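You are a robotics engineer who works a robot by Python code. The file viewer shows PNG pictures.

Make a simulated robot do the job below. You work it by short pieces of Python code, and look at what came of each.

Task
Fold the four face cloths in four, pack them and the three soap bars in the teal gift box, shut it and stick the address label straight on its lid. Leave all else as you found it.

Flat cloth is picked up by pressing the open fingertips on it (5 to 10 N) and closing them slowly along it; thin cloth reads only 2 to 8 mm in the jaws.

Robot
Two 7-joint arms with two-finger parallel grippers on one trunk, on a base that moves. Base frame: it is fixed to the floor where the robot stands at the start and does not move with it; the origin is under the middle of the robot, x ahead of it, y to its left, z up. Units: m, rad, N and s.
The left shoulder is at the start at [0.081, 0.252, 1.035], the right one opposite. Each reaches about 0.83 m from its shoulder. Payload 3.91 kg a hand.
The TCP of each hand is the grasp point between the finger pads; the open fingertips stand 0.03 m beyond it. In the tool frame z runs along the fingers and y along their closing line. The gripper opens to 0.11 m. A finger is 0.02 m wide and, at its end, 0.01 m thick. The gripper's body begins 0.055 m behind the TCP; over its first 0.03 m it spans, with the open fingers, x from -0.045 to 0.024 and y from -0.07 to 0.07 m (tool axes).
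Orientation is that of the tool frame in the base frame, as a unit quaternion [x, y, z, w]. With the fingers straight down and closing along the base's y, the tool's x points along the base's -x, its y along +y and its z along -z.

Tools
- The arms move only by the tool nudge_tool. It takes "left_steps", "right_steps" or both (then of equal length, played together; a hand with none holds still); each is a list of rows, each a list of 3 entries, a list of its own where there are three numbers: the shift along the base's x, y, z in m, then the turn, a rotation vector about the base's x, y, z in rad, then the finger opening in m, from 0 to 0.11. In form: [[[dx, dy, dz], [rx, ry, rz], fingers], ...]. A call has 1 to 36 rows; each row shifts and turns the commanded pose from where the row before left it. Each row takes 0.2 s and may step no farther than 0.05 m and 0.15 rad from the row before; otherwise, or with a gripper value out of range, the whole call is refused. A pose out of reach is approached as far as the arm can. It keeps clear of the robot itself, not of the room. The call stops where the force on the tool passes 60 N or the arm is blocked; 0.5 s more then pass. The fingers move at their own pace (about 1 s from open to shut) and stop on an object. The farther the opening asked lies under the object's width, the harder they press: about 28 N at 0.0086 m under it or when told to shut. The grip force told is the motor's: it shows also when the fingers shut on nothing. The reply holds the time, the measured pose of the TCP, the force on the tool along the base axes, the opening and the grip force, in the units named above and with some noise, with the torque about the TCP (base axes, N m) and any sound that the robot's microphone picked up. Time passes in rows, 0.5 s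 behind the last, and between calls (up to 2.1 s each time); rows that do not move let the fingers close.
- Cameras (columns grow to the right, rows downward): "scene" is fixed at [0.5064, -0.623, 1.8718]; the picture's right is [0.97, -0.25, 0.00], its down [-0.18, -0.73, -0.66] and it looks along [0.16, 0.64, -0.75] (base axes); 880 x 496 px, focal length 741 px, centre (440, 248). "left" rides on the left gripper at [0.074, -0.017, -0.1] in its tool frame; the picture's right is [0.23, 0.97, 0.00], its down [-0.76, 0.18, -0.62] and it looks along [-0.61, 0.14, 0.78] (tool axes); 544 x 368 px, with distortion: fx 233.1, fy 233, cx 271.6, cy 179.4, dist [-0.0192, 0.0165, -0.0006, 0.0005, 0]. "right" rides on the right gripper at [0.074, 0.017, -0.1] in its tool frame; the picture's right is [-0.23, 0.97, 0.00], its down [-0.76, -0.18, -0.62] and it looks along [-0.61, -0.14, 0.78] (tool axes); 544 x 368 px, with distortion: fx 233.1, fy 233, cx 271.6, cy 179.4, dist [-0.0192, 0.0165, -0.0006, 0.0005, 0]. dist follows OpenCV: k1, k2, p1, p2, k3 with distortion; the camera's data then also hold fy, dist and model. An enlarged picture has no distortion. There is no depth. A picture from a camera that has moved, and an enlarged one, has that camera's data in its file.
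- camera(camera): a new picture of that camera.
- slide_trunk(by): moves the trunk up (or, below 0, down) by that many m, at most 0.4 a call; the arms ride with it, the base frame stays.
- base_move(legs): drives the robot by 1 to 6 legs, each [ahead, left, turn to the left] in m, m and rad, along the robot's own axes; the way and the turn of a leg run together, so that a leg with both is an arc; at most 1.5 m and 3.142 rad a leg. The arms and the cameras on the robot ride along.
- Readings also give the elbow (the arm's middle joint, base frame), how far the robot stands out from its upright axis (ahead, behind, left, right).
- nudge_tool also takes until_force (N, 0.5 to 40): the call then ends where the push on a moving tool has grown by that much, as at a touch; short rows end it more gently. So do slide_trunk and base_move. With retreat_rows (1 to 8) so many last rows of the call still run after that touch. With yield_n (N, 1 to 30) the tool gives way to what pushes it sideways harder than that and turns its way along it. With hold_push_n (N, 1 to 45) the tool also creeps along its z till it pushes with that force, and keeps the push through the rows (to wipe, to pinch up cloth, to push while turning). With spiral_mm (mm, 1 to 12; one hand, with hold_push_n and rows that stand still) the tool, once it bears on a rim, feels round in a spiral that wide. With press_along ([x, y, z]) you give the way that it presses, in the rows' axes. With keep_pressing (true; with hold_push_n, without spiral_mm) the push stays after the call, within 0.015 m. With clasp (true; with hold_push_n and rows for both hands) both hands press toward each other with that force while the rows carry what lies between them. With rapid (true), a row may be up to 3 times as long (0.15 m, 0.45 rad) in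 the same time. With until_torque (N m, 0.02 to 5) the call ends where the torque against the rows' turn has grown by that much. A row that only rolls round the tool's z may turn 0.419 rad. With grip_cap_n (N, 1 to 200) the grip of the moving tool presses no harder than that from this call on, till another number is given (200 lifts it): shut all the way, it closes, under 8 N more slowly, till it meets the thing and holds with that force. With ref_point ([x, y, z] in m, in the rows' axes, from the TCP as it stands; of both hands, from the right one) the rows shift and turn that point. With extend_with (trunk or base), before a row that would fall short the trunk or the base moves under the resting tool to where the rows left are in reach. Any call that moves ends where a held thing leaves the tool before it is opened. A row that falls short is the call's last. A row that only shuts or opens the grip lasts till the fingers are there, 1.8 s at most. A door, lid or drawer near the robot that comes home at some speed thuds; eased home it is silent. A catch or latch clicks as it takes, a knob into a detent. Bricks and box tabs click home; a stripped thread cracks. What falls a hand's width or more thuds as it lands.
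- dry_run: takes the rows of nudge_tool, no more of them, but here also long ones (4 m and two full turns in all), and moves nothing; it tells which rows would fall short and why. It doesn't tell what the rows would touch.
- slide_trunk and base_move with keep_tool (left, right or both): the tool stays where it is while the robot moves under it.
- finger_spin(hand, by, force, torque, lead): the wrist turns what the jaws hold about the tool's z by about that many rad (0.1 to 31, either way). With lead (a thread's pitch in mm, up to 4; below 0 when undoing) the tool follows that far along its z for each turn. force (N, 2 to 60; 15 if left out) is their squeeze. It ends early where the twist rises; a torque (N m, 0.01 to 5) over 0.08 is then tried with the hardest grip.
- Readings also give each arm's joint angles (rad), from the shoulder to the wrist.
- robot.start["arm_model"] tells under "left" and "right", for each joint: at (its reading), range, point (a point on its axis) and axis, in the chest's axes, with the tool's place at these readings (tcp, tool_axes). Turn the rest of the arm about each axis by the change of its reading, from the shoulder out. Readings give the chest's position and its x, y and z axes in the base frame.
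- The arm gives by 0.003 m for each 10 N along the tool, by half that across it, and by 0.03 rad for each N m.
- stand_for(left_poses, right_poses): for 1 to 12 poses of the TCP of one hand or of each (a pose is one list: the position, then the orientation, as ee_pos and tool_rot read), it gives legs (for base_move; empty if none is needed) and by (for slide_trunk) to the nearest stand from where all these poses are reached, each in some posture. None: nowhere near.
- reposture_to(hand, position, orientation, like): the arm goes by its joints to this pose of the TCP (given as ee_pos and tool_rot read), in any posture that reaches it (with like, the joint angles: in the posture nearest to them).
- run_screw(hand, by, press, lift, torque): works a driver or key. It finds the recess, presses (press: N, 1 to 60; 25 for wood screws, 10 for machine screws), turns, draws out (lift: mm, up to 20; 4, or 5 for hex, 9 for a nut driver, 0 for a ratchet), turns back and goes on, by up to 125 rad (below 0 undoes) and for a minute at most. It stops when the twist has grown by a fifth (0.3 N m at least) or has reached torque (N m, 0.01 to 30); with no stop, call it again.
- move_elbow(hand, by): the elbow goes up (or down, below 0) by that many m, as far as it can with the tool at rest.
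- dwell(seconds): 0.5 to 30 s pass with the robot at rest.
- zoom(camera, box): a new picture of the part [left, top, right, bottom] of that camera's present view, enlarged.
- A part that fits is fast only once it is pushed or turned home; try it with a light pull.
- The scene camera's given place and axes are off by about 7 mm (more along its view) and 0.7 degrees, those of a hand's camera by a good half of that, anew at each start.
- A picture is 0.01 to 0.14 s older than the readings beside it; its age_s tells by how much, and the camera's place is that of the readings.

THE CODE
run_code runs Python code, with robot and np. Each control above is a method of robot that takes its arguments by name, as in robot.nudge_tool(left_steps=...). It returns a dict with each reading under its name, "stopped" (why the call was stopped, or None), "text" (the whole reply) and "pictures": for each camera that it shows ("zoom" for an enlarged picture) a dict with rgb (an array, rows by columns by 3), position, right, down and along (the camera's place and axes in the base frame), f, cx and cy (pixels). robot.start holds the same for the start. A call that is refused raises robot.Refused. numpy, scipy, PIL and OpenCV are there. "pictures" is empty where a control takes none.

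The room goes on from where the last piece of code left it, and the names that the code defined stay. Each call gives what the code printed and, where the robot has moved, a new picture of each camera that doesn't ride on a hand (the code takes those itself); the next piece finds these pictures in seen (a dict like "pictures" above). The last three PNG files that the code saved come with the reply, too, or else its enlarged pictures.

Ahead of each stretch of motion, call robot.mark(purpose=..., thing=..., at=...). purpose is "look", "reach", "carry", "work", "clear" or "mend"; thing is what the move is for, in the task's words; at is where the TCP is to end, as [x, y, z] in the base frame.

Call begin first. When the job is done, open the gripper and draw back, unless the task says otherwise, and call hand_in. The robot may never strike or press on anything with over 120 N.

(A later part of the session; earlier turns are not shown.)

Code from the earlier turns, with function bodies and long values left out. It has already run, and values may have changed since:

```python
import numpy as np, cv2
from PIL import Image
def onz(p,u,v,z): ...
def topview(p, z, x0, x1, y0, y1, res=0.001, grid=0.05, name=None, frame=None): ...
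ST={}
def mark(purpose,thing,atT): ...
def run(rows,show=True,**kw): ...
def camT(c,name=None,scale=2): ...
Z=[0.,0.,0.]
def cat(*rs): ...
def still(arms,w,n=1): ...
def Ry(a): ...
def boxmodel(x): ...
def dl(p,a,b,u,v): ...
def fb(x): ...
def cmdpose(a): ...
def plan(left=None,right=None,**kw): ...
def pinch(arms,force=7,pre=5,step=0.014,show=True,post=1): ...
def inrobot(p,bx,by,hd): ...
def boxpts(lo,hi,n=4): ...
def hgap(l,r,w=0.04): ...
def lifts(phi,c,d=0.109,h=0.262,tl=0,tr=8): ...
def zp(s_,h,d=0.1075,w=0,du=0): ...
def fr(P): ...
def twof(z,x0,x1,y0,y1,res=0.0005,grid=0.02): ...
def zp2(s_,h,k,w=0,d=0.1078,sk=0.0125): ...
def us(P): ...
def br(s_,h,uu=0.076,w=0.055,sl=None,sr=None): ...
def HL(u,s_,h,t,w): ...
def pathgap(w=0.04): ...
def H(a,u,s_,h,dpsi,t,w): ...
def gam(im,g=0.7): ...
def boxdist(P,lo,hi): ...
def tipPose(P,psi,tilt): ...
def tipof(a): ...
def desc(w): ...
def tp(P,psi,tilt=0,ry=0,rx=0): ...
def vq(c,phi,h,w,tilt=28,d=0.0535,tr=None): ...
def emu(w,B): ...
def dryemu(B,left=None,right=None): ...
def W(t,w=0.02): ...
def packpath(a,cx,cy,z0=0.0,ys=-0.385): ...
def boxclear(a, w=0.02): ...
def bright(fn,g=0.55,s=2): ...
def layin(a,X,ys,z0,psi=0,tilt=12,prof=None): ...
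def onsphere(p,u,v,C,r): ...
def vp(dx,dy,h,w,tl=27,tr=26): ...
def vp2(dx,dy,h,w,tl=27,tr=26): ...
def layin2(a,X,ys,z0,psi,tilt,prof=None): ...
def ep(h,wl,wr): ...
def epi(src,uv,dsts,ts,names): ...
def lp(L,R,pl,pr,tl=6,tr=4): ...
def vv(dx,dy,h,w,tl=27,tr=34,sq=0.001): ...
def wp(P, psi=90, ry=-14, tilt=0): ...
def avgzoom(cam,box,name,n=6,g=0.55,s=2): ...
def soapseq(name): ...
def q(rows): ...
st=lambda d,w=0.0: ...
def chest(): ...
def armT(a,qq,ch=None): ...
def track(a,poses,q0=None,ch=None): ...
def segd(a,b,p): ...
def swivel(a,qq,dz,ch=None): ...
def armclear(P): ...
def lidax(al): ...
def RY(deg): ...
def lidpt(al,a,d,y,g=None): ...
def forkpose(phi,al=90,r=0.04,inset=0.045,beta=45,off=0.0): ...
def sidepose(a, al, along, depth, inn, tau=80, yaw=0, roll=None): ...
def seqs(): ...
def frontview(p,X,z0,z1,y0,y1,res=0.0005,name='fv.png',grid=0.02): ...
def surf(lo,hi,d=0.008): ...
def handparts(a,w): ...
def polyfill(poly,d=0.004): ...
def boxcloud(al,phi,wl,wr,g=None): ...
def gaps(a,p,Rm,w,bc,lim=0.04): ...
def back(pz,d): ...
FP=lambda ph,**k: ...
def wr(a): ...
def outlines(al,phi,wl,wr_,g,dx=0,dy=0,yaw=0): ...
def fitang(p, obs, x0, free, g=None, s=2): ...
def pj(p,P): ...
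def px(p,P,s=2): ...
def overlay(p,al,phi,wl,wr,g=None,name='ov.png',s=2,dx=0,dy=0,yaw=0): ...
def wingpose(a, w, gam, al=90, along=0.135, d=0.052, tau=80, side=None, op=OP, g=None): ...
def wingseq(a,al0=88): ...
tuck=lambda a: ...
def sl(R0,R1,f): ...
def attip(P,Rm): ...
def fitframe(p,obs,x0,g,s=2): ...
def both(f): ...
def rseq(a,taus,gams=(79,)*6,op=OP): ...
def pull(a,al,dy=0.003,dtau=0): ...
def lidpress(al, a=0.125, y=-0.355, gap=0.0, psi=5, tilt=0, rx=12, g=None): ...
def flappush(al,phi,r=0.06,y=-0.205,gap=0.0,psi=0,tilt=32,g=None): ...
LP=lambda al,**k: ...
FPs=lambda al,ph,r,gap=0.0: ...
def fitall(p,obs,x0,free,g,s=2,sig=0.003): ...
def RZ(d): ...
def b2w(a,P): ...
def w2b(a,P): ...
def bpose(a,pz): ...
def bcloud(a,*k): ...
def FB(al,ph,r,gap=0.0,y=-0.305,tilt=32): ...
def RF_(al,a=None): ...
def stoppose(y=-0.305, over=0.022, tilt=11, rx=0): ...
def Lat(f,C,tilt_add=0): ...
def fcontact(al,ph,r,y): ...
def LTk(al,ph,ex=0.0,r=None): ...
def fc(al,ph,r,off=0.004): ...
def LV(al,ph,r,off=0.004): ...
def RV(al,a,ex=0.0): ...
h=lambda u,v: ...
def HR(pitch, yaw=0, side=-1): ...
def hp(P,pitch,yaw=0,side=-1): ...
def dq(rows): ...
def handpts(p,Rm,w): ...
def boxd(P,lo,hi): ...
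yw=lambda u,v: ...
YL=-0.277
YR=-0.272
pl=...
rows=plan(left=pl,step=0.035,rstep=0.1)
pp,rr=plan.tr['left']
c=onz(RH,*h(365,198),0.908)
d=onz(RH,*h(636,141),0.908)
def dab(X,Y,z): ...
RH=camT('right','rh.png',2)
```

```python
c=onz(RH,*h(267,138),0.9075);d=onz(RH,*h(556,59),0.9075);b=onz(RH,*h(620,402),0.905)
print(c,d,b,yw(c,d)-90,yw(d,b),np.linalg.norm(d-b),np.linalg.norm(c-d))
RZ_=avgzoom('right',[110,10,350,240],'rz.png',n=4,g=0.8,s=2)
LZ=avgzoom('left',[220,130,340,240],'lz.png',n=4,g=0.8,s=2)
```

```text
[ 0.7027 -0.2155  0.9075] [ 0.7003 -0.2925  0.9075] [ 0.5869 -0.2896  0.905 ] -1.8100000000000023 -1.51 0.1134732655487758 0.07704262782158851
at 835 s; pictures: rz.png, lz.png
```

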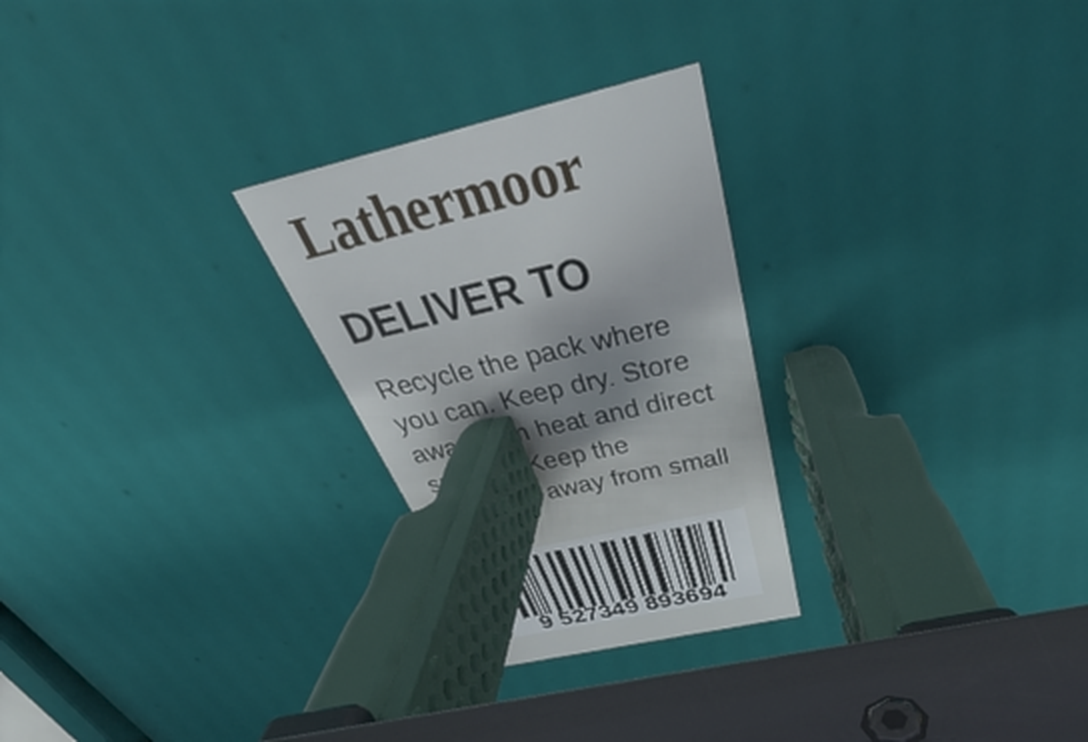

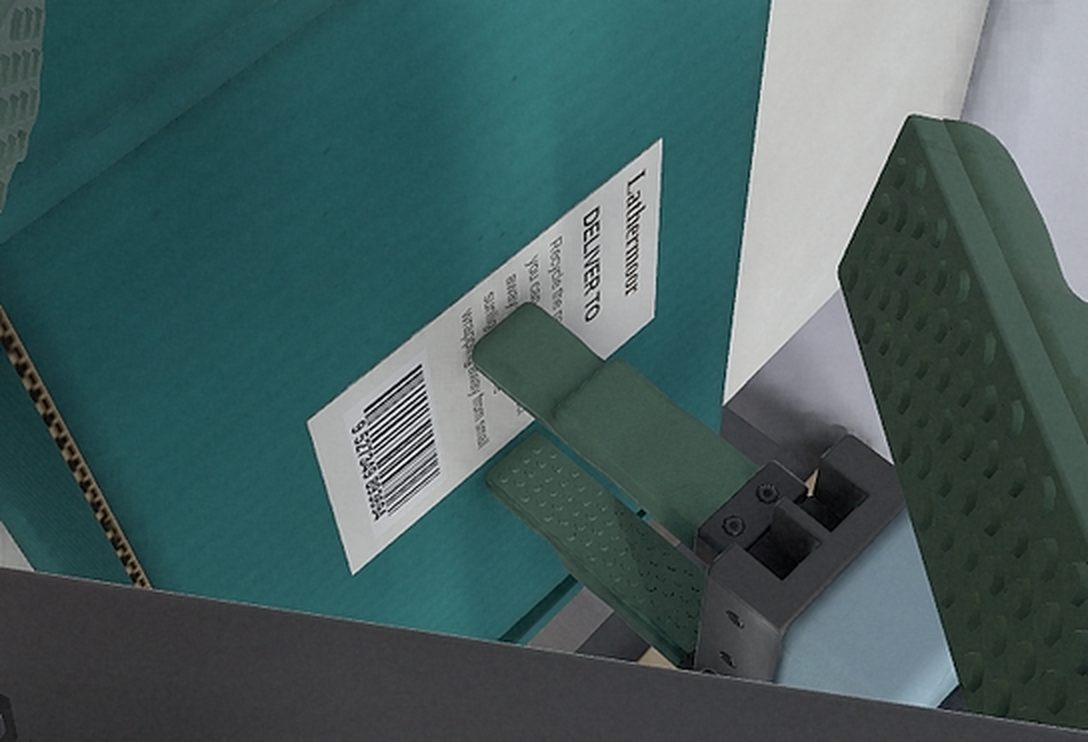

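```python
t0=tipof('right')
pr=[W(tp((t0[0]-0.003,t0[1]+0.001,t0[2]+0.008),-1.8,1.5),0.046),W(tp((0.611,-0.253,0.9135),-1.8,1.5,0,-0.4),0.028),W(tp((0.606,-0.2515,0.9062),-1.8,1.5,0,-0.4),0.026)]
rows=plan(right=pr,step=0.012,rstep=0.08); assert 'every row' in q(rows)
mark('work','address label',pr[-1][0])
r=run(rows,show=False); print(len(rows['right_steps']),'landed',tipof('right'),wr('right')[0],ST['right_gripper_width'])
r=run(still(['right'],0.026,9),hold_push_n=10)
print(tipof('right'),wr('right'))
RH=camT('right','rh.png',2)
LZ=avgzoom('left',[220,130,340,240],'lz.png',n=4,g=0.8,s=2)
```

```text
6 landed [ 0.6058 -0.2514  0.9055] [-0.6  0.1  1.6] 0.0275
t=838.8 stopped=None
 l T=[ 0.5548 -0.0309  1.0195] z=[ 0.67 -0.31 -0.67] x=[0.43 0.9  0.  ] w=0.0805 g=0.0 F=[ 0.4 -1.6  0.2] elb=[0.28 0.29 1.08] q=[ 2.42  1.22 -1.45  2.35  1.32 -1.14 -0.78]
 r T=[ 0.6052 -0.2508  0.9352] z=[ 0.02 -0.01 -1.  ] x=[ 1.   -0.03  0.02] w=0.0273 g=0.2 F=[-0.4 -1.5 10.8] elb=[ 0.48 -0.53  1.07] q=[ 2.24  0.13 -1.43  1.38 -1.54  1.75  1.28]
 | right joints allow a turn about the tool's z of: [1.745, -4.189]
[ 0.6058 -0.2513  0.9052] (array([-0.4, -1.5, 10.8]), array([ 0.14, -0.1 ,  0.  ]))
at 839 s; pictures: scene, rh.png, lz.png
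```

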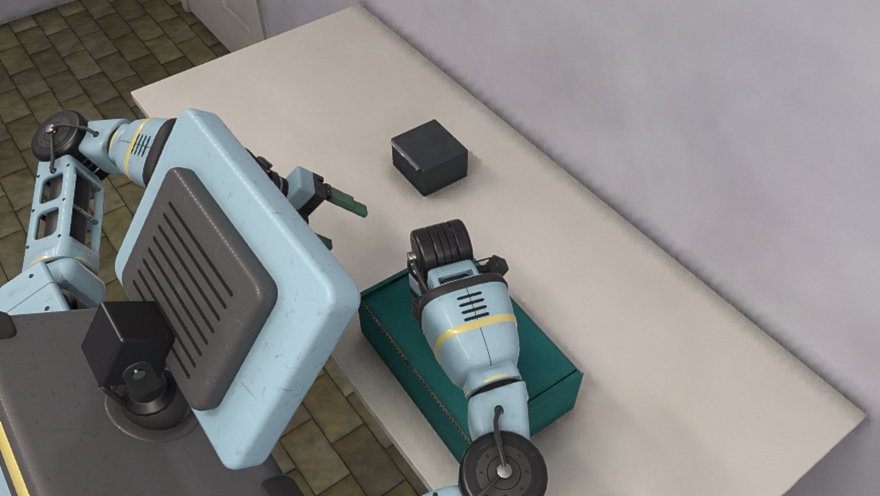

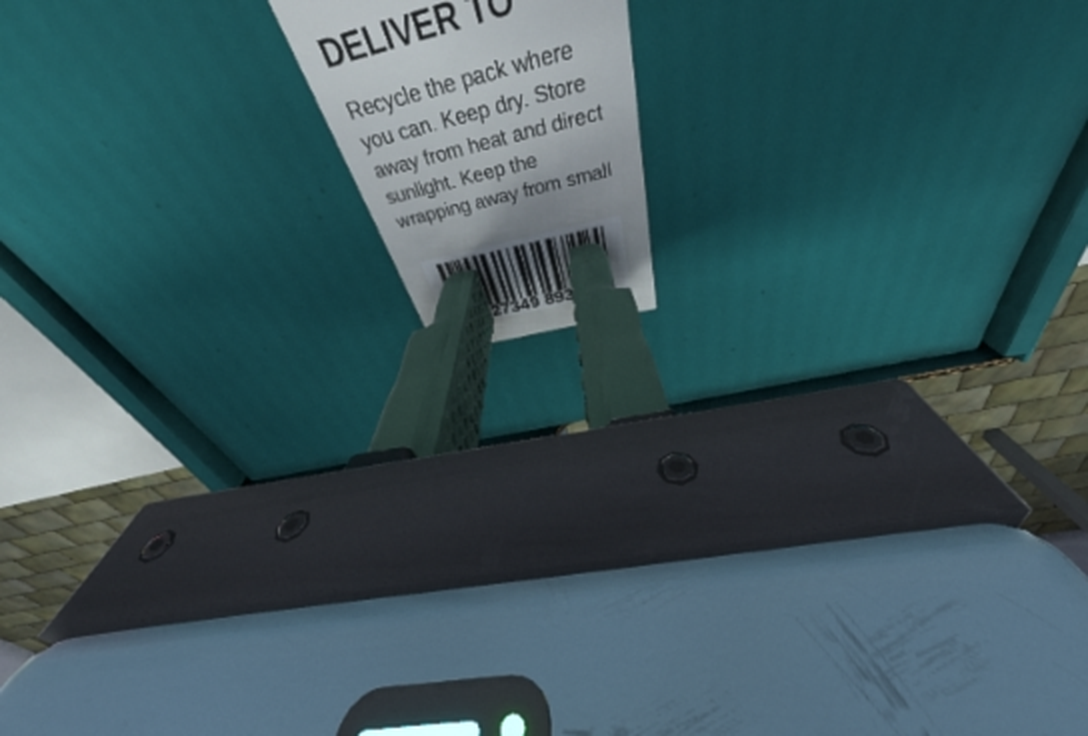

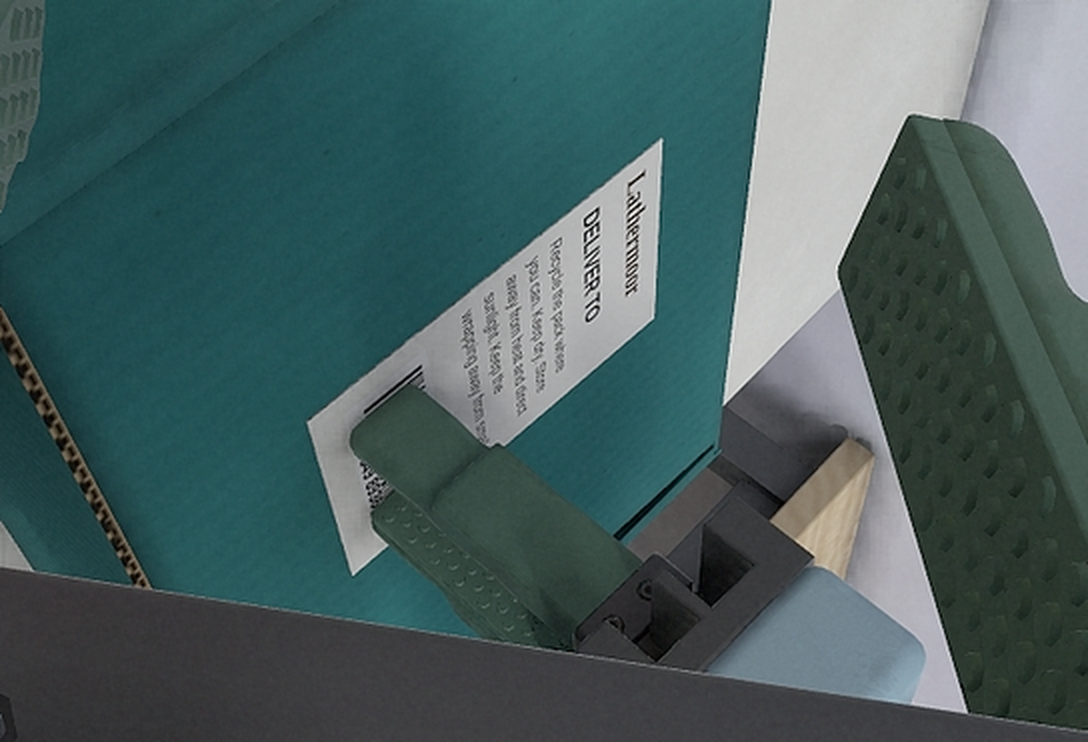

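```python
pr=[W(tp((0.606,-0.2525,0.935),-1.8,2),0.03),W(tp((0.612,-0.37,0.99),-4,8),0.06),W(tp((0.62,-0.55,1.01),-8,15),0.08)]
rows=plan(right=pr,step=0.04,rstep=0.1); print(len(rows['right_steps']),q(rows))
pp,rr=plan.tr['right']; tr=track('right',list(zip(pp,rr))); print(np.round(tr[-1][0],2),np.round(tr[-1][1][3],2))
assert 'every row' in q(rows)
mark('clear','address label',pr[-1][0])
r=run(rows)
SZ=avgzoom('scene',[340,220,610,490],'sz.png',n=5,g=0.7,s=2)
S=camT('scene')
im=topview(SZ,0.907,0.50,0.79,-0.46,-0.05,res=0.0004,grid=0.05,name='top.png')
LH=camT('left','lh.png',2)
```

```text
10 every row is in reach
[ 2.37  0.88 -1.3   1.75 -1.58  1.84  1.  ] [ 0.37 -0.75  1.1 ]
t=841.4 stopped=None
 l T=[ 0.5554 -0.0307  1.019 ] z=[ 0.67 -0.31 -0.67] x=[ 0.42  0.91 -0.  ] w=0.0805 g=0.0 F=[ 0.2 -1.3  0.2] elb=[0.28 0.29 1.08] q=[ 2.42  1.22 -1.46  2.35  1.32 -1.14 -0.78]
 r T=[ 0.6129 -0.5499  1.0385] z=[ 0.25 -0.04 -0.97] x=[ 0.96 -0.13  0.26] w=0.0813 g=0.1 F=[-0.6 -0.2  0.8] elb=[ 0.37 -0.76  1.12] q=[ 2.48  0.9  -1.46  1.75 -1.52  1.76  0.99]
 | right joints allow a turn about the tool's z of: [1.92, -4.014]
at 841 s; pictures: scene, sz.png, top.png, lh.png
```

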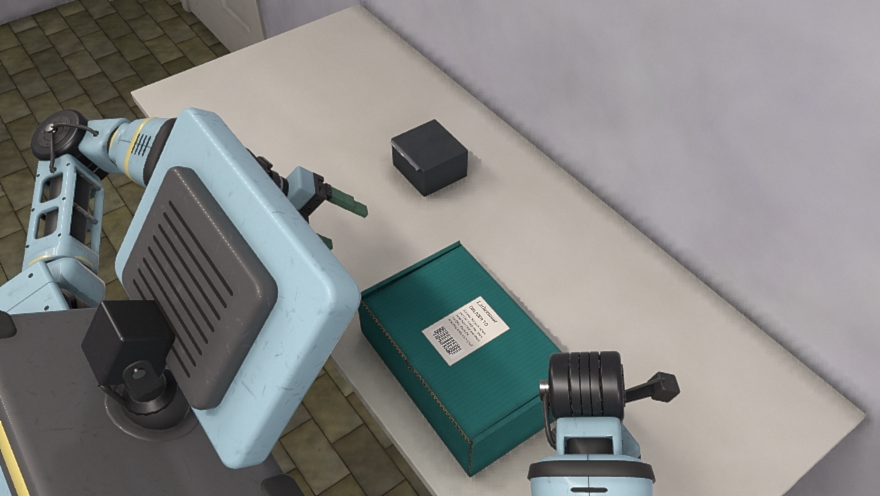

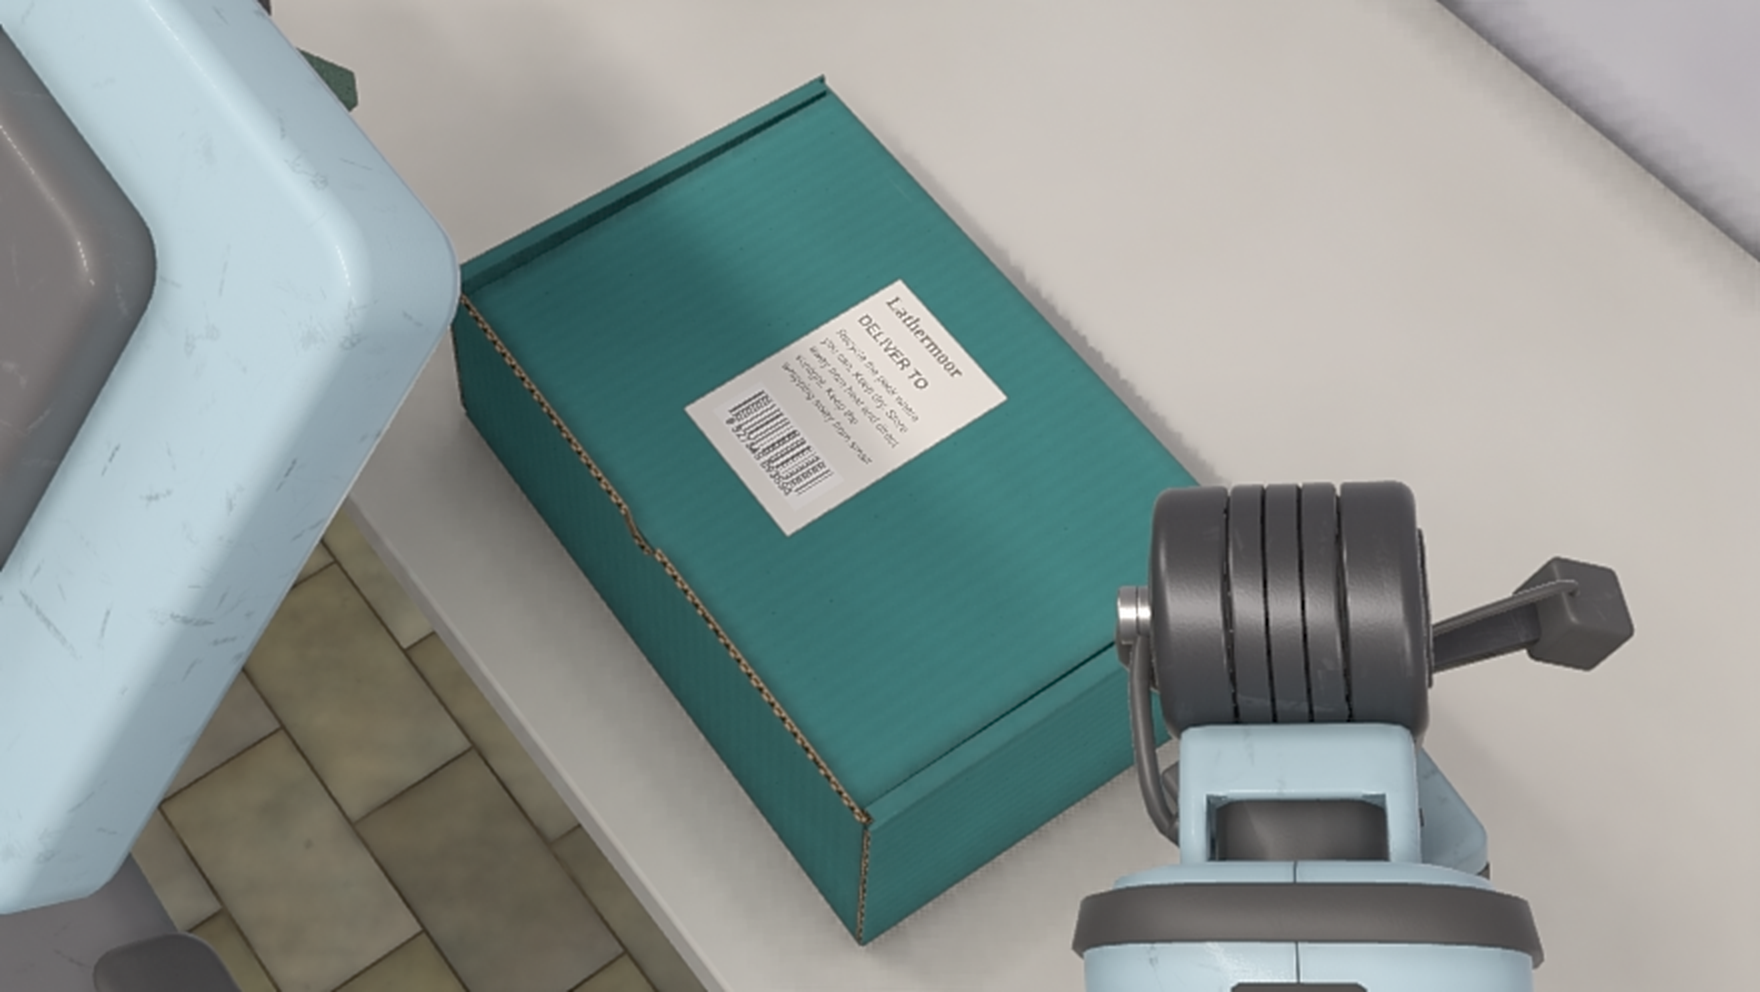

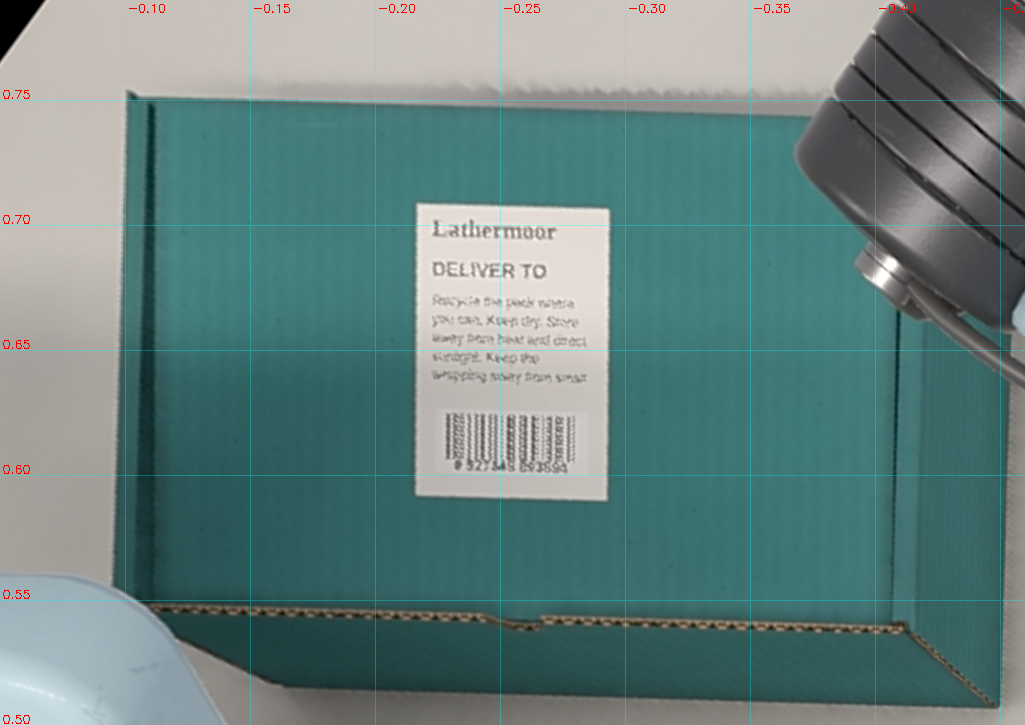

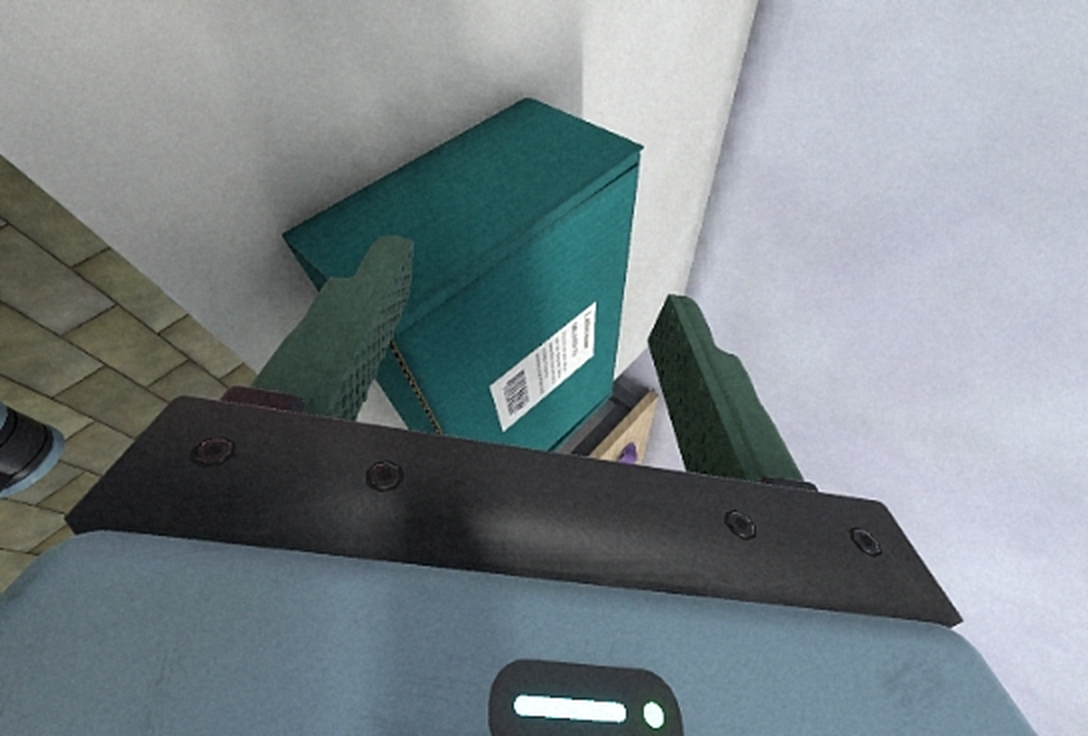

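```python
a=robot.start['pictures']['scene']['rgb']; b=robot.camera(camera='scene')['pictures']['scene']['rgb']
Image.fromarray(np.vstack([a,b])).resize((1320,1488),Image.LANCZOS).save('cmp.png')
SZ2=avgzoom('scene',[410,285,530,375],'sz2.png',n=4,g=0.8,s=2)
```

```text
at 841 s; pictures: cmp.png, sz2.png
```

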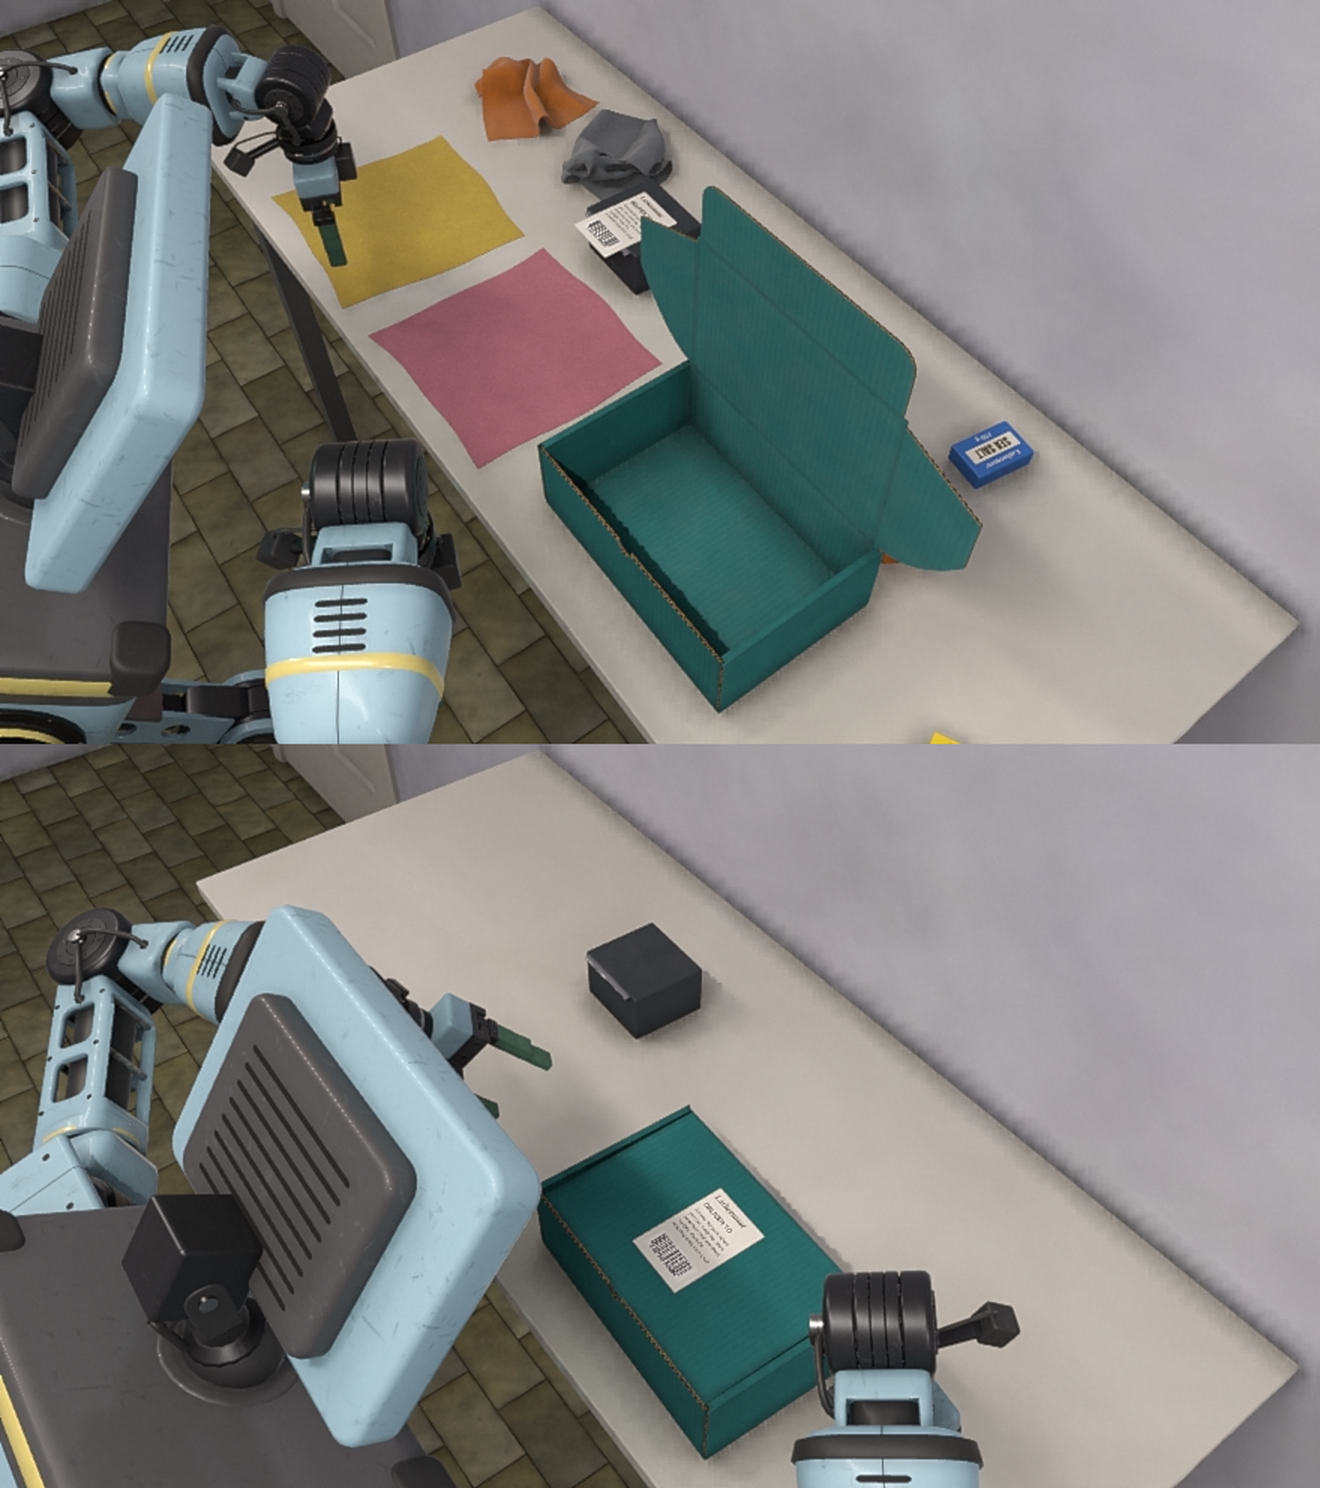

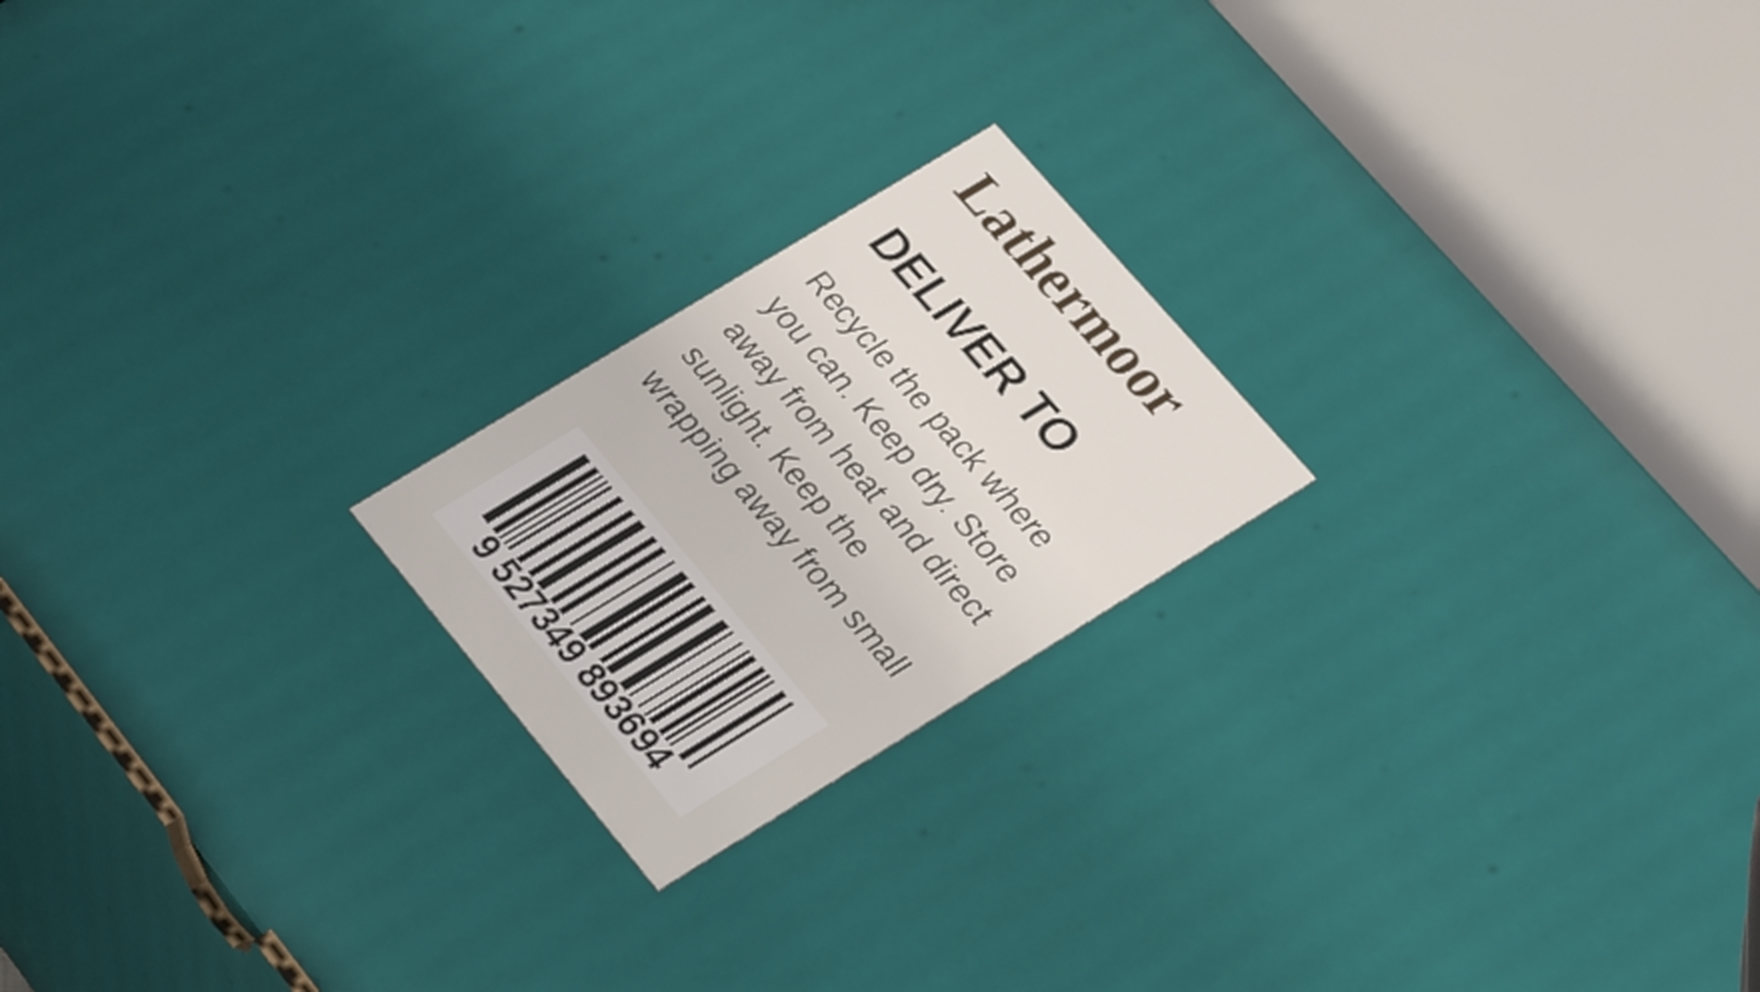

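Request:
hand_in()

```text
Handed in.
```

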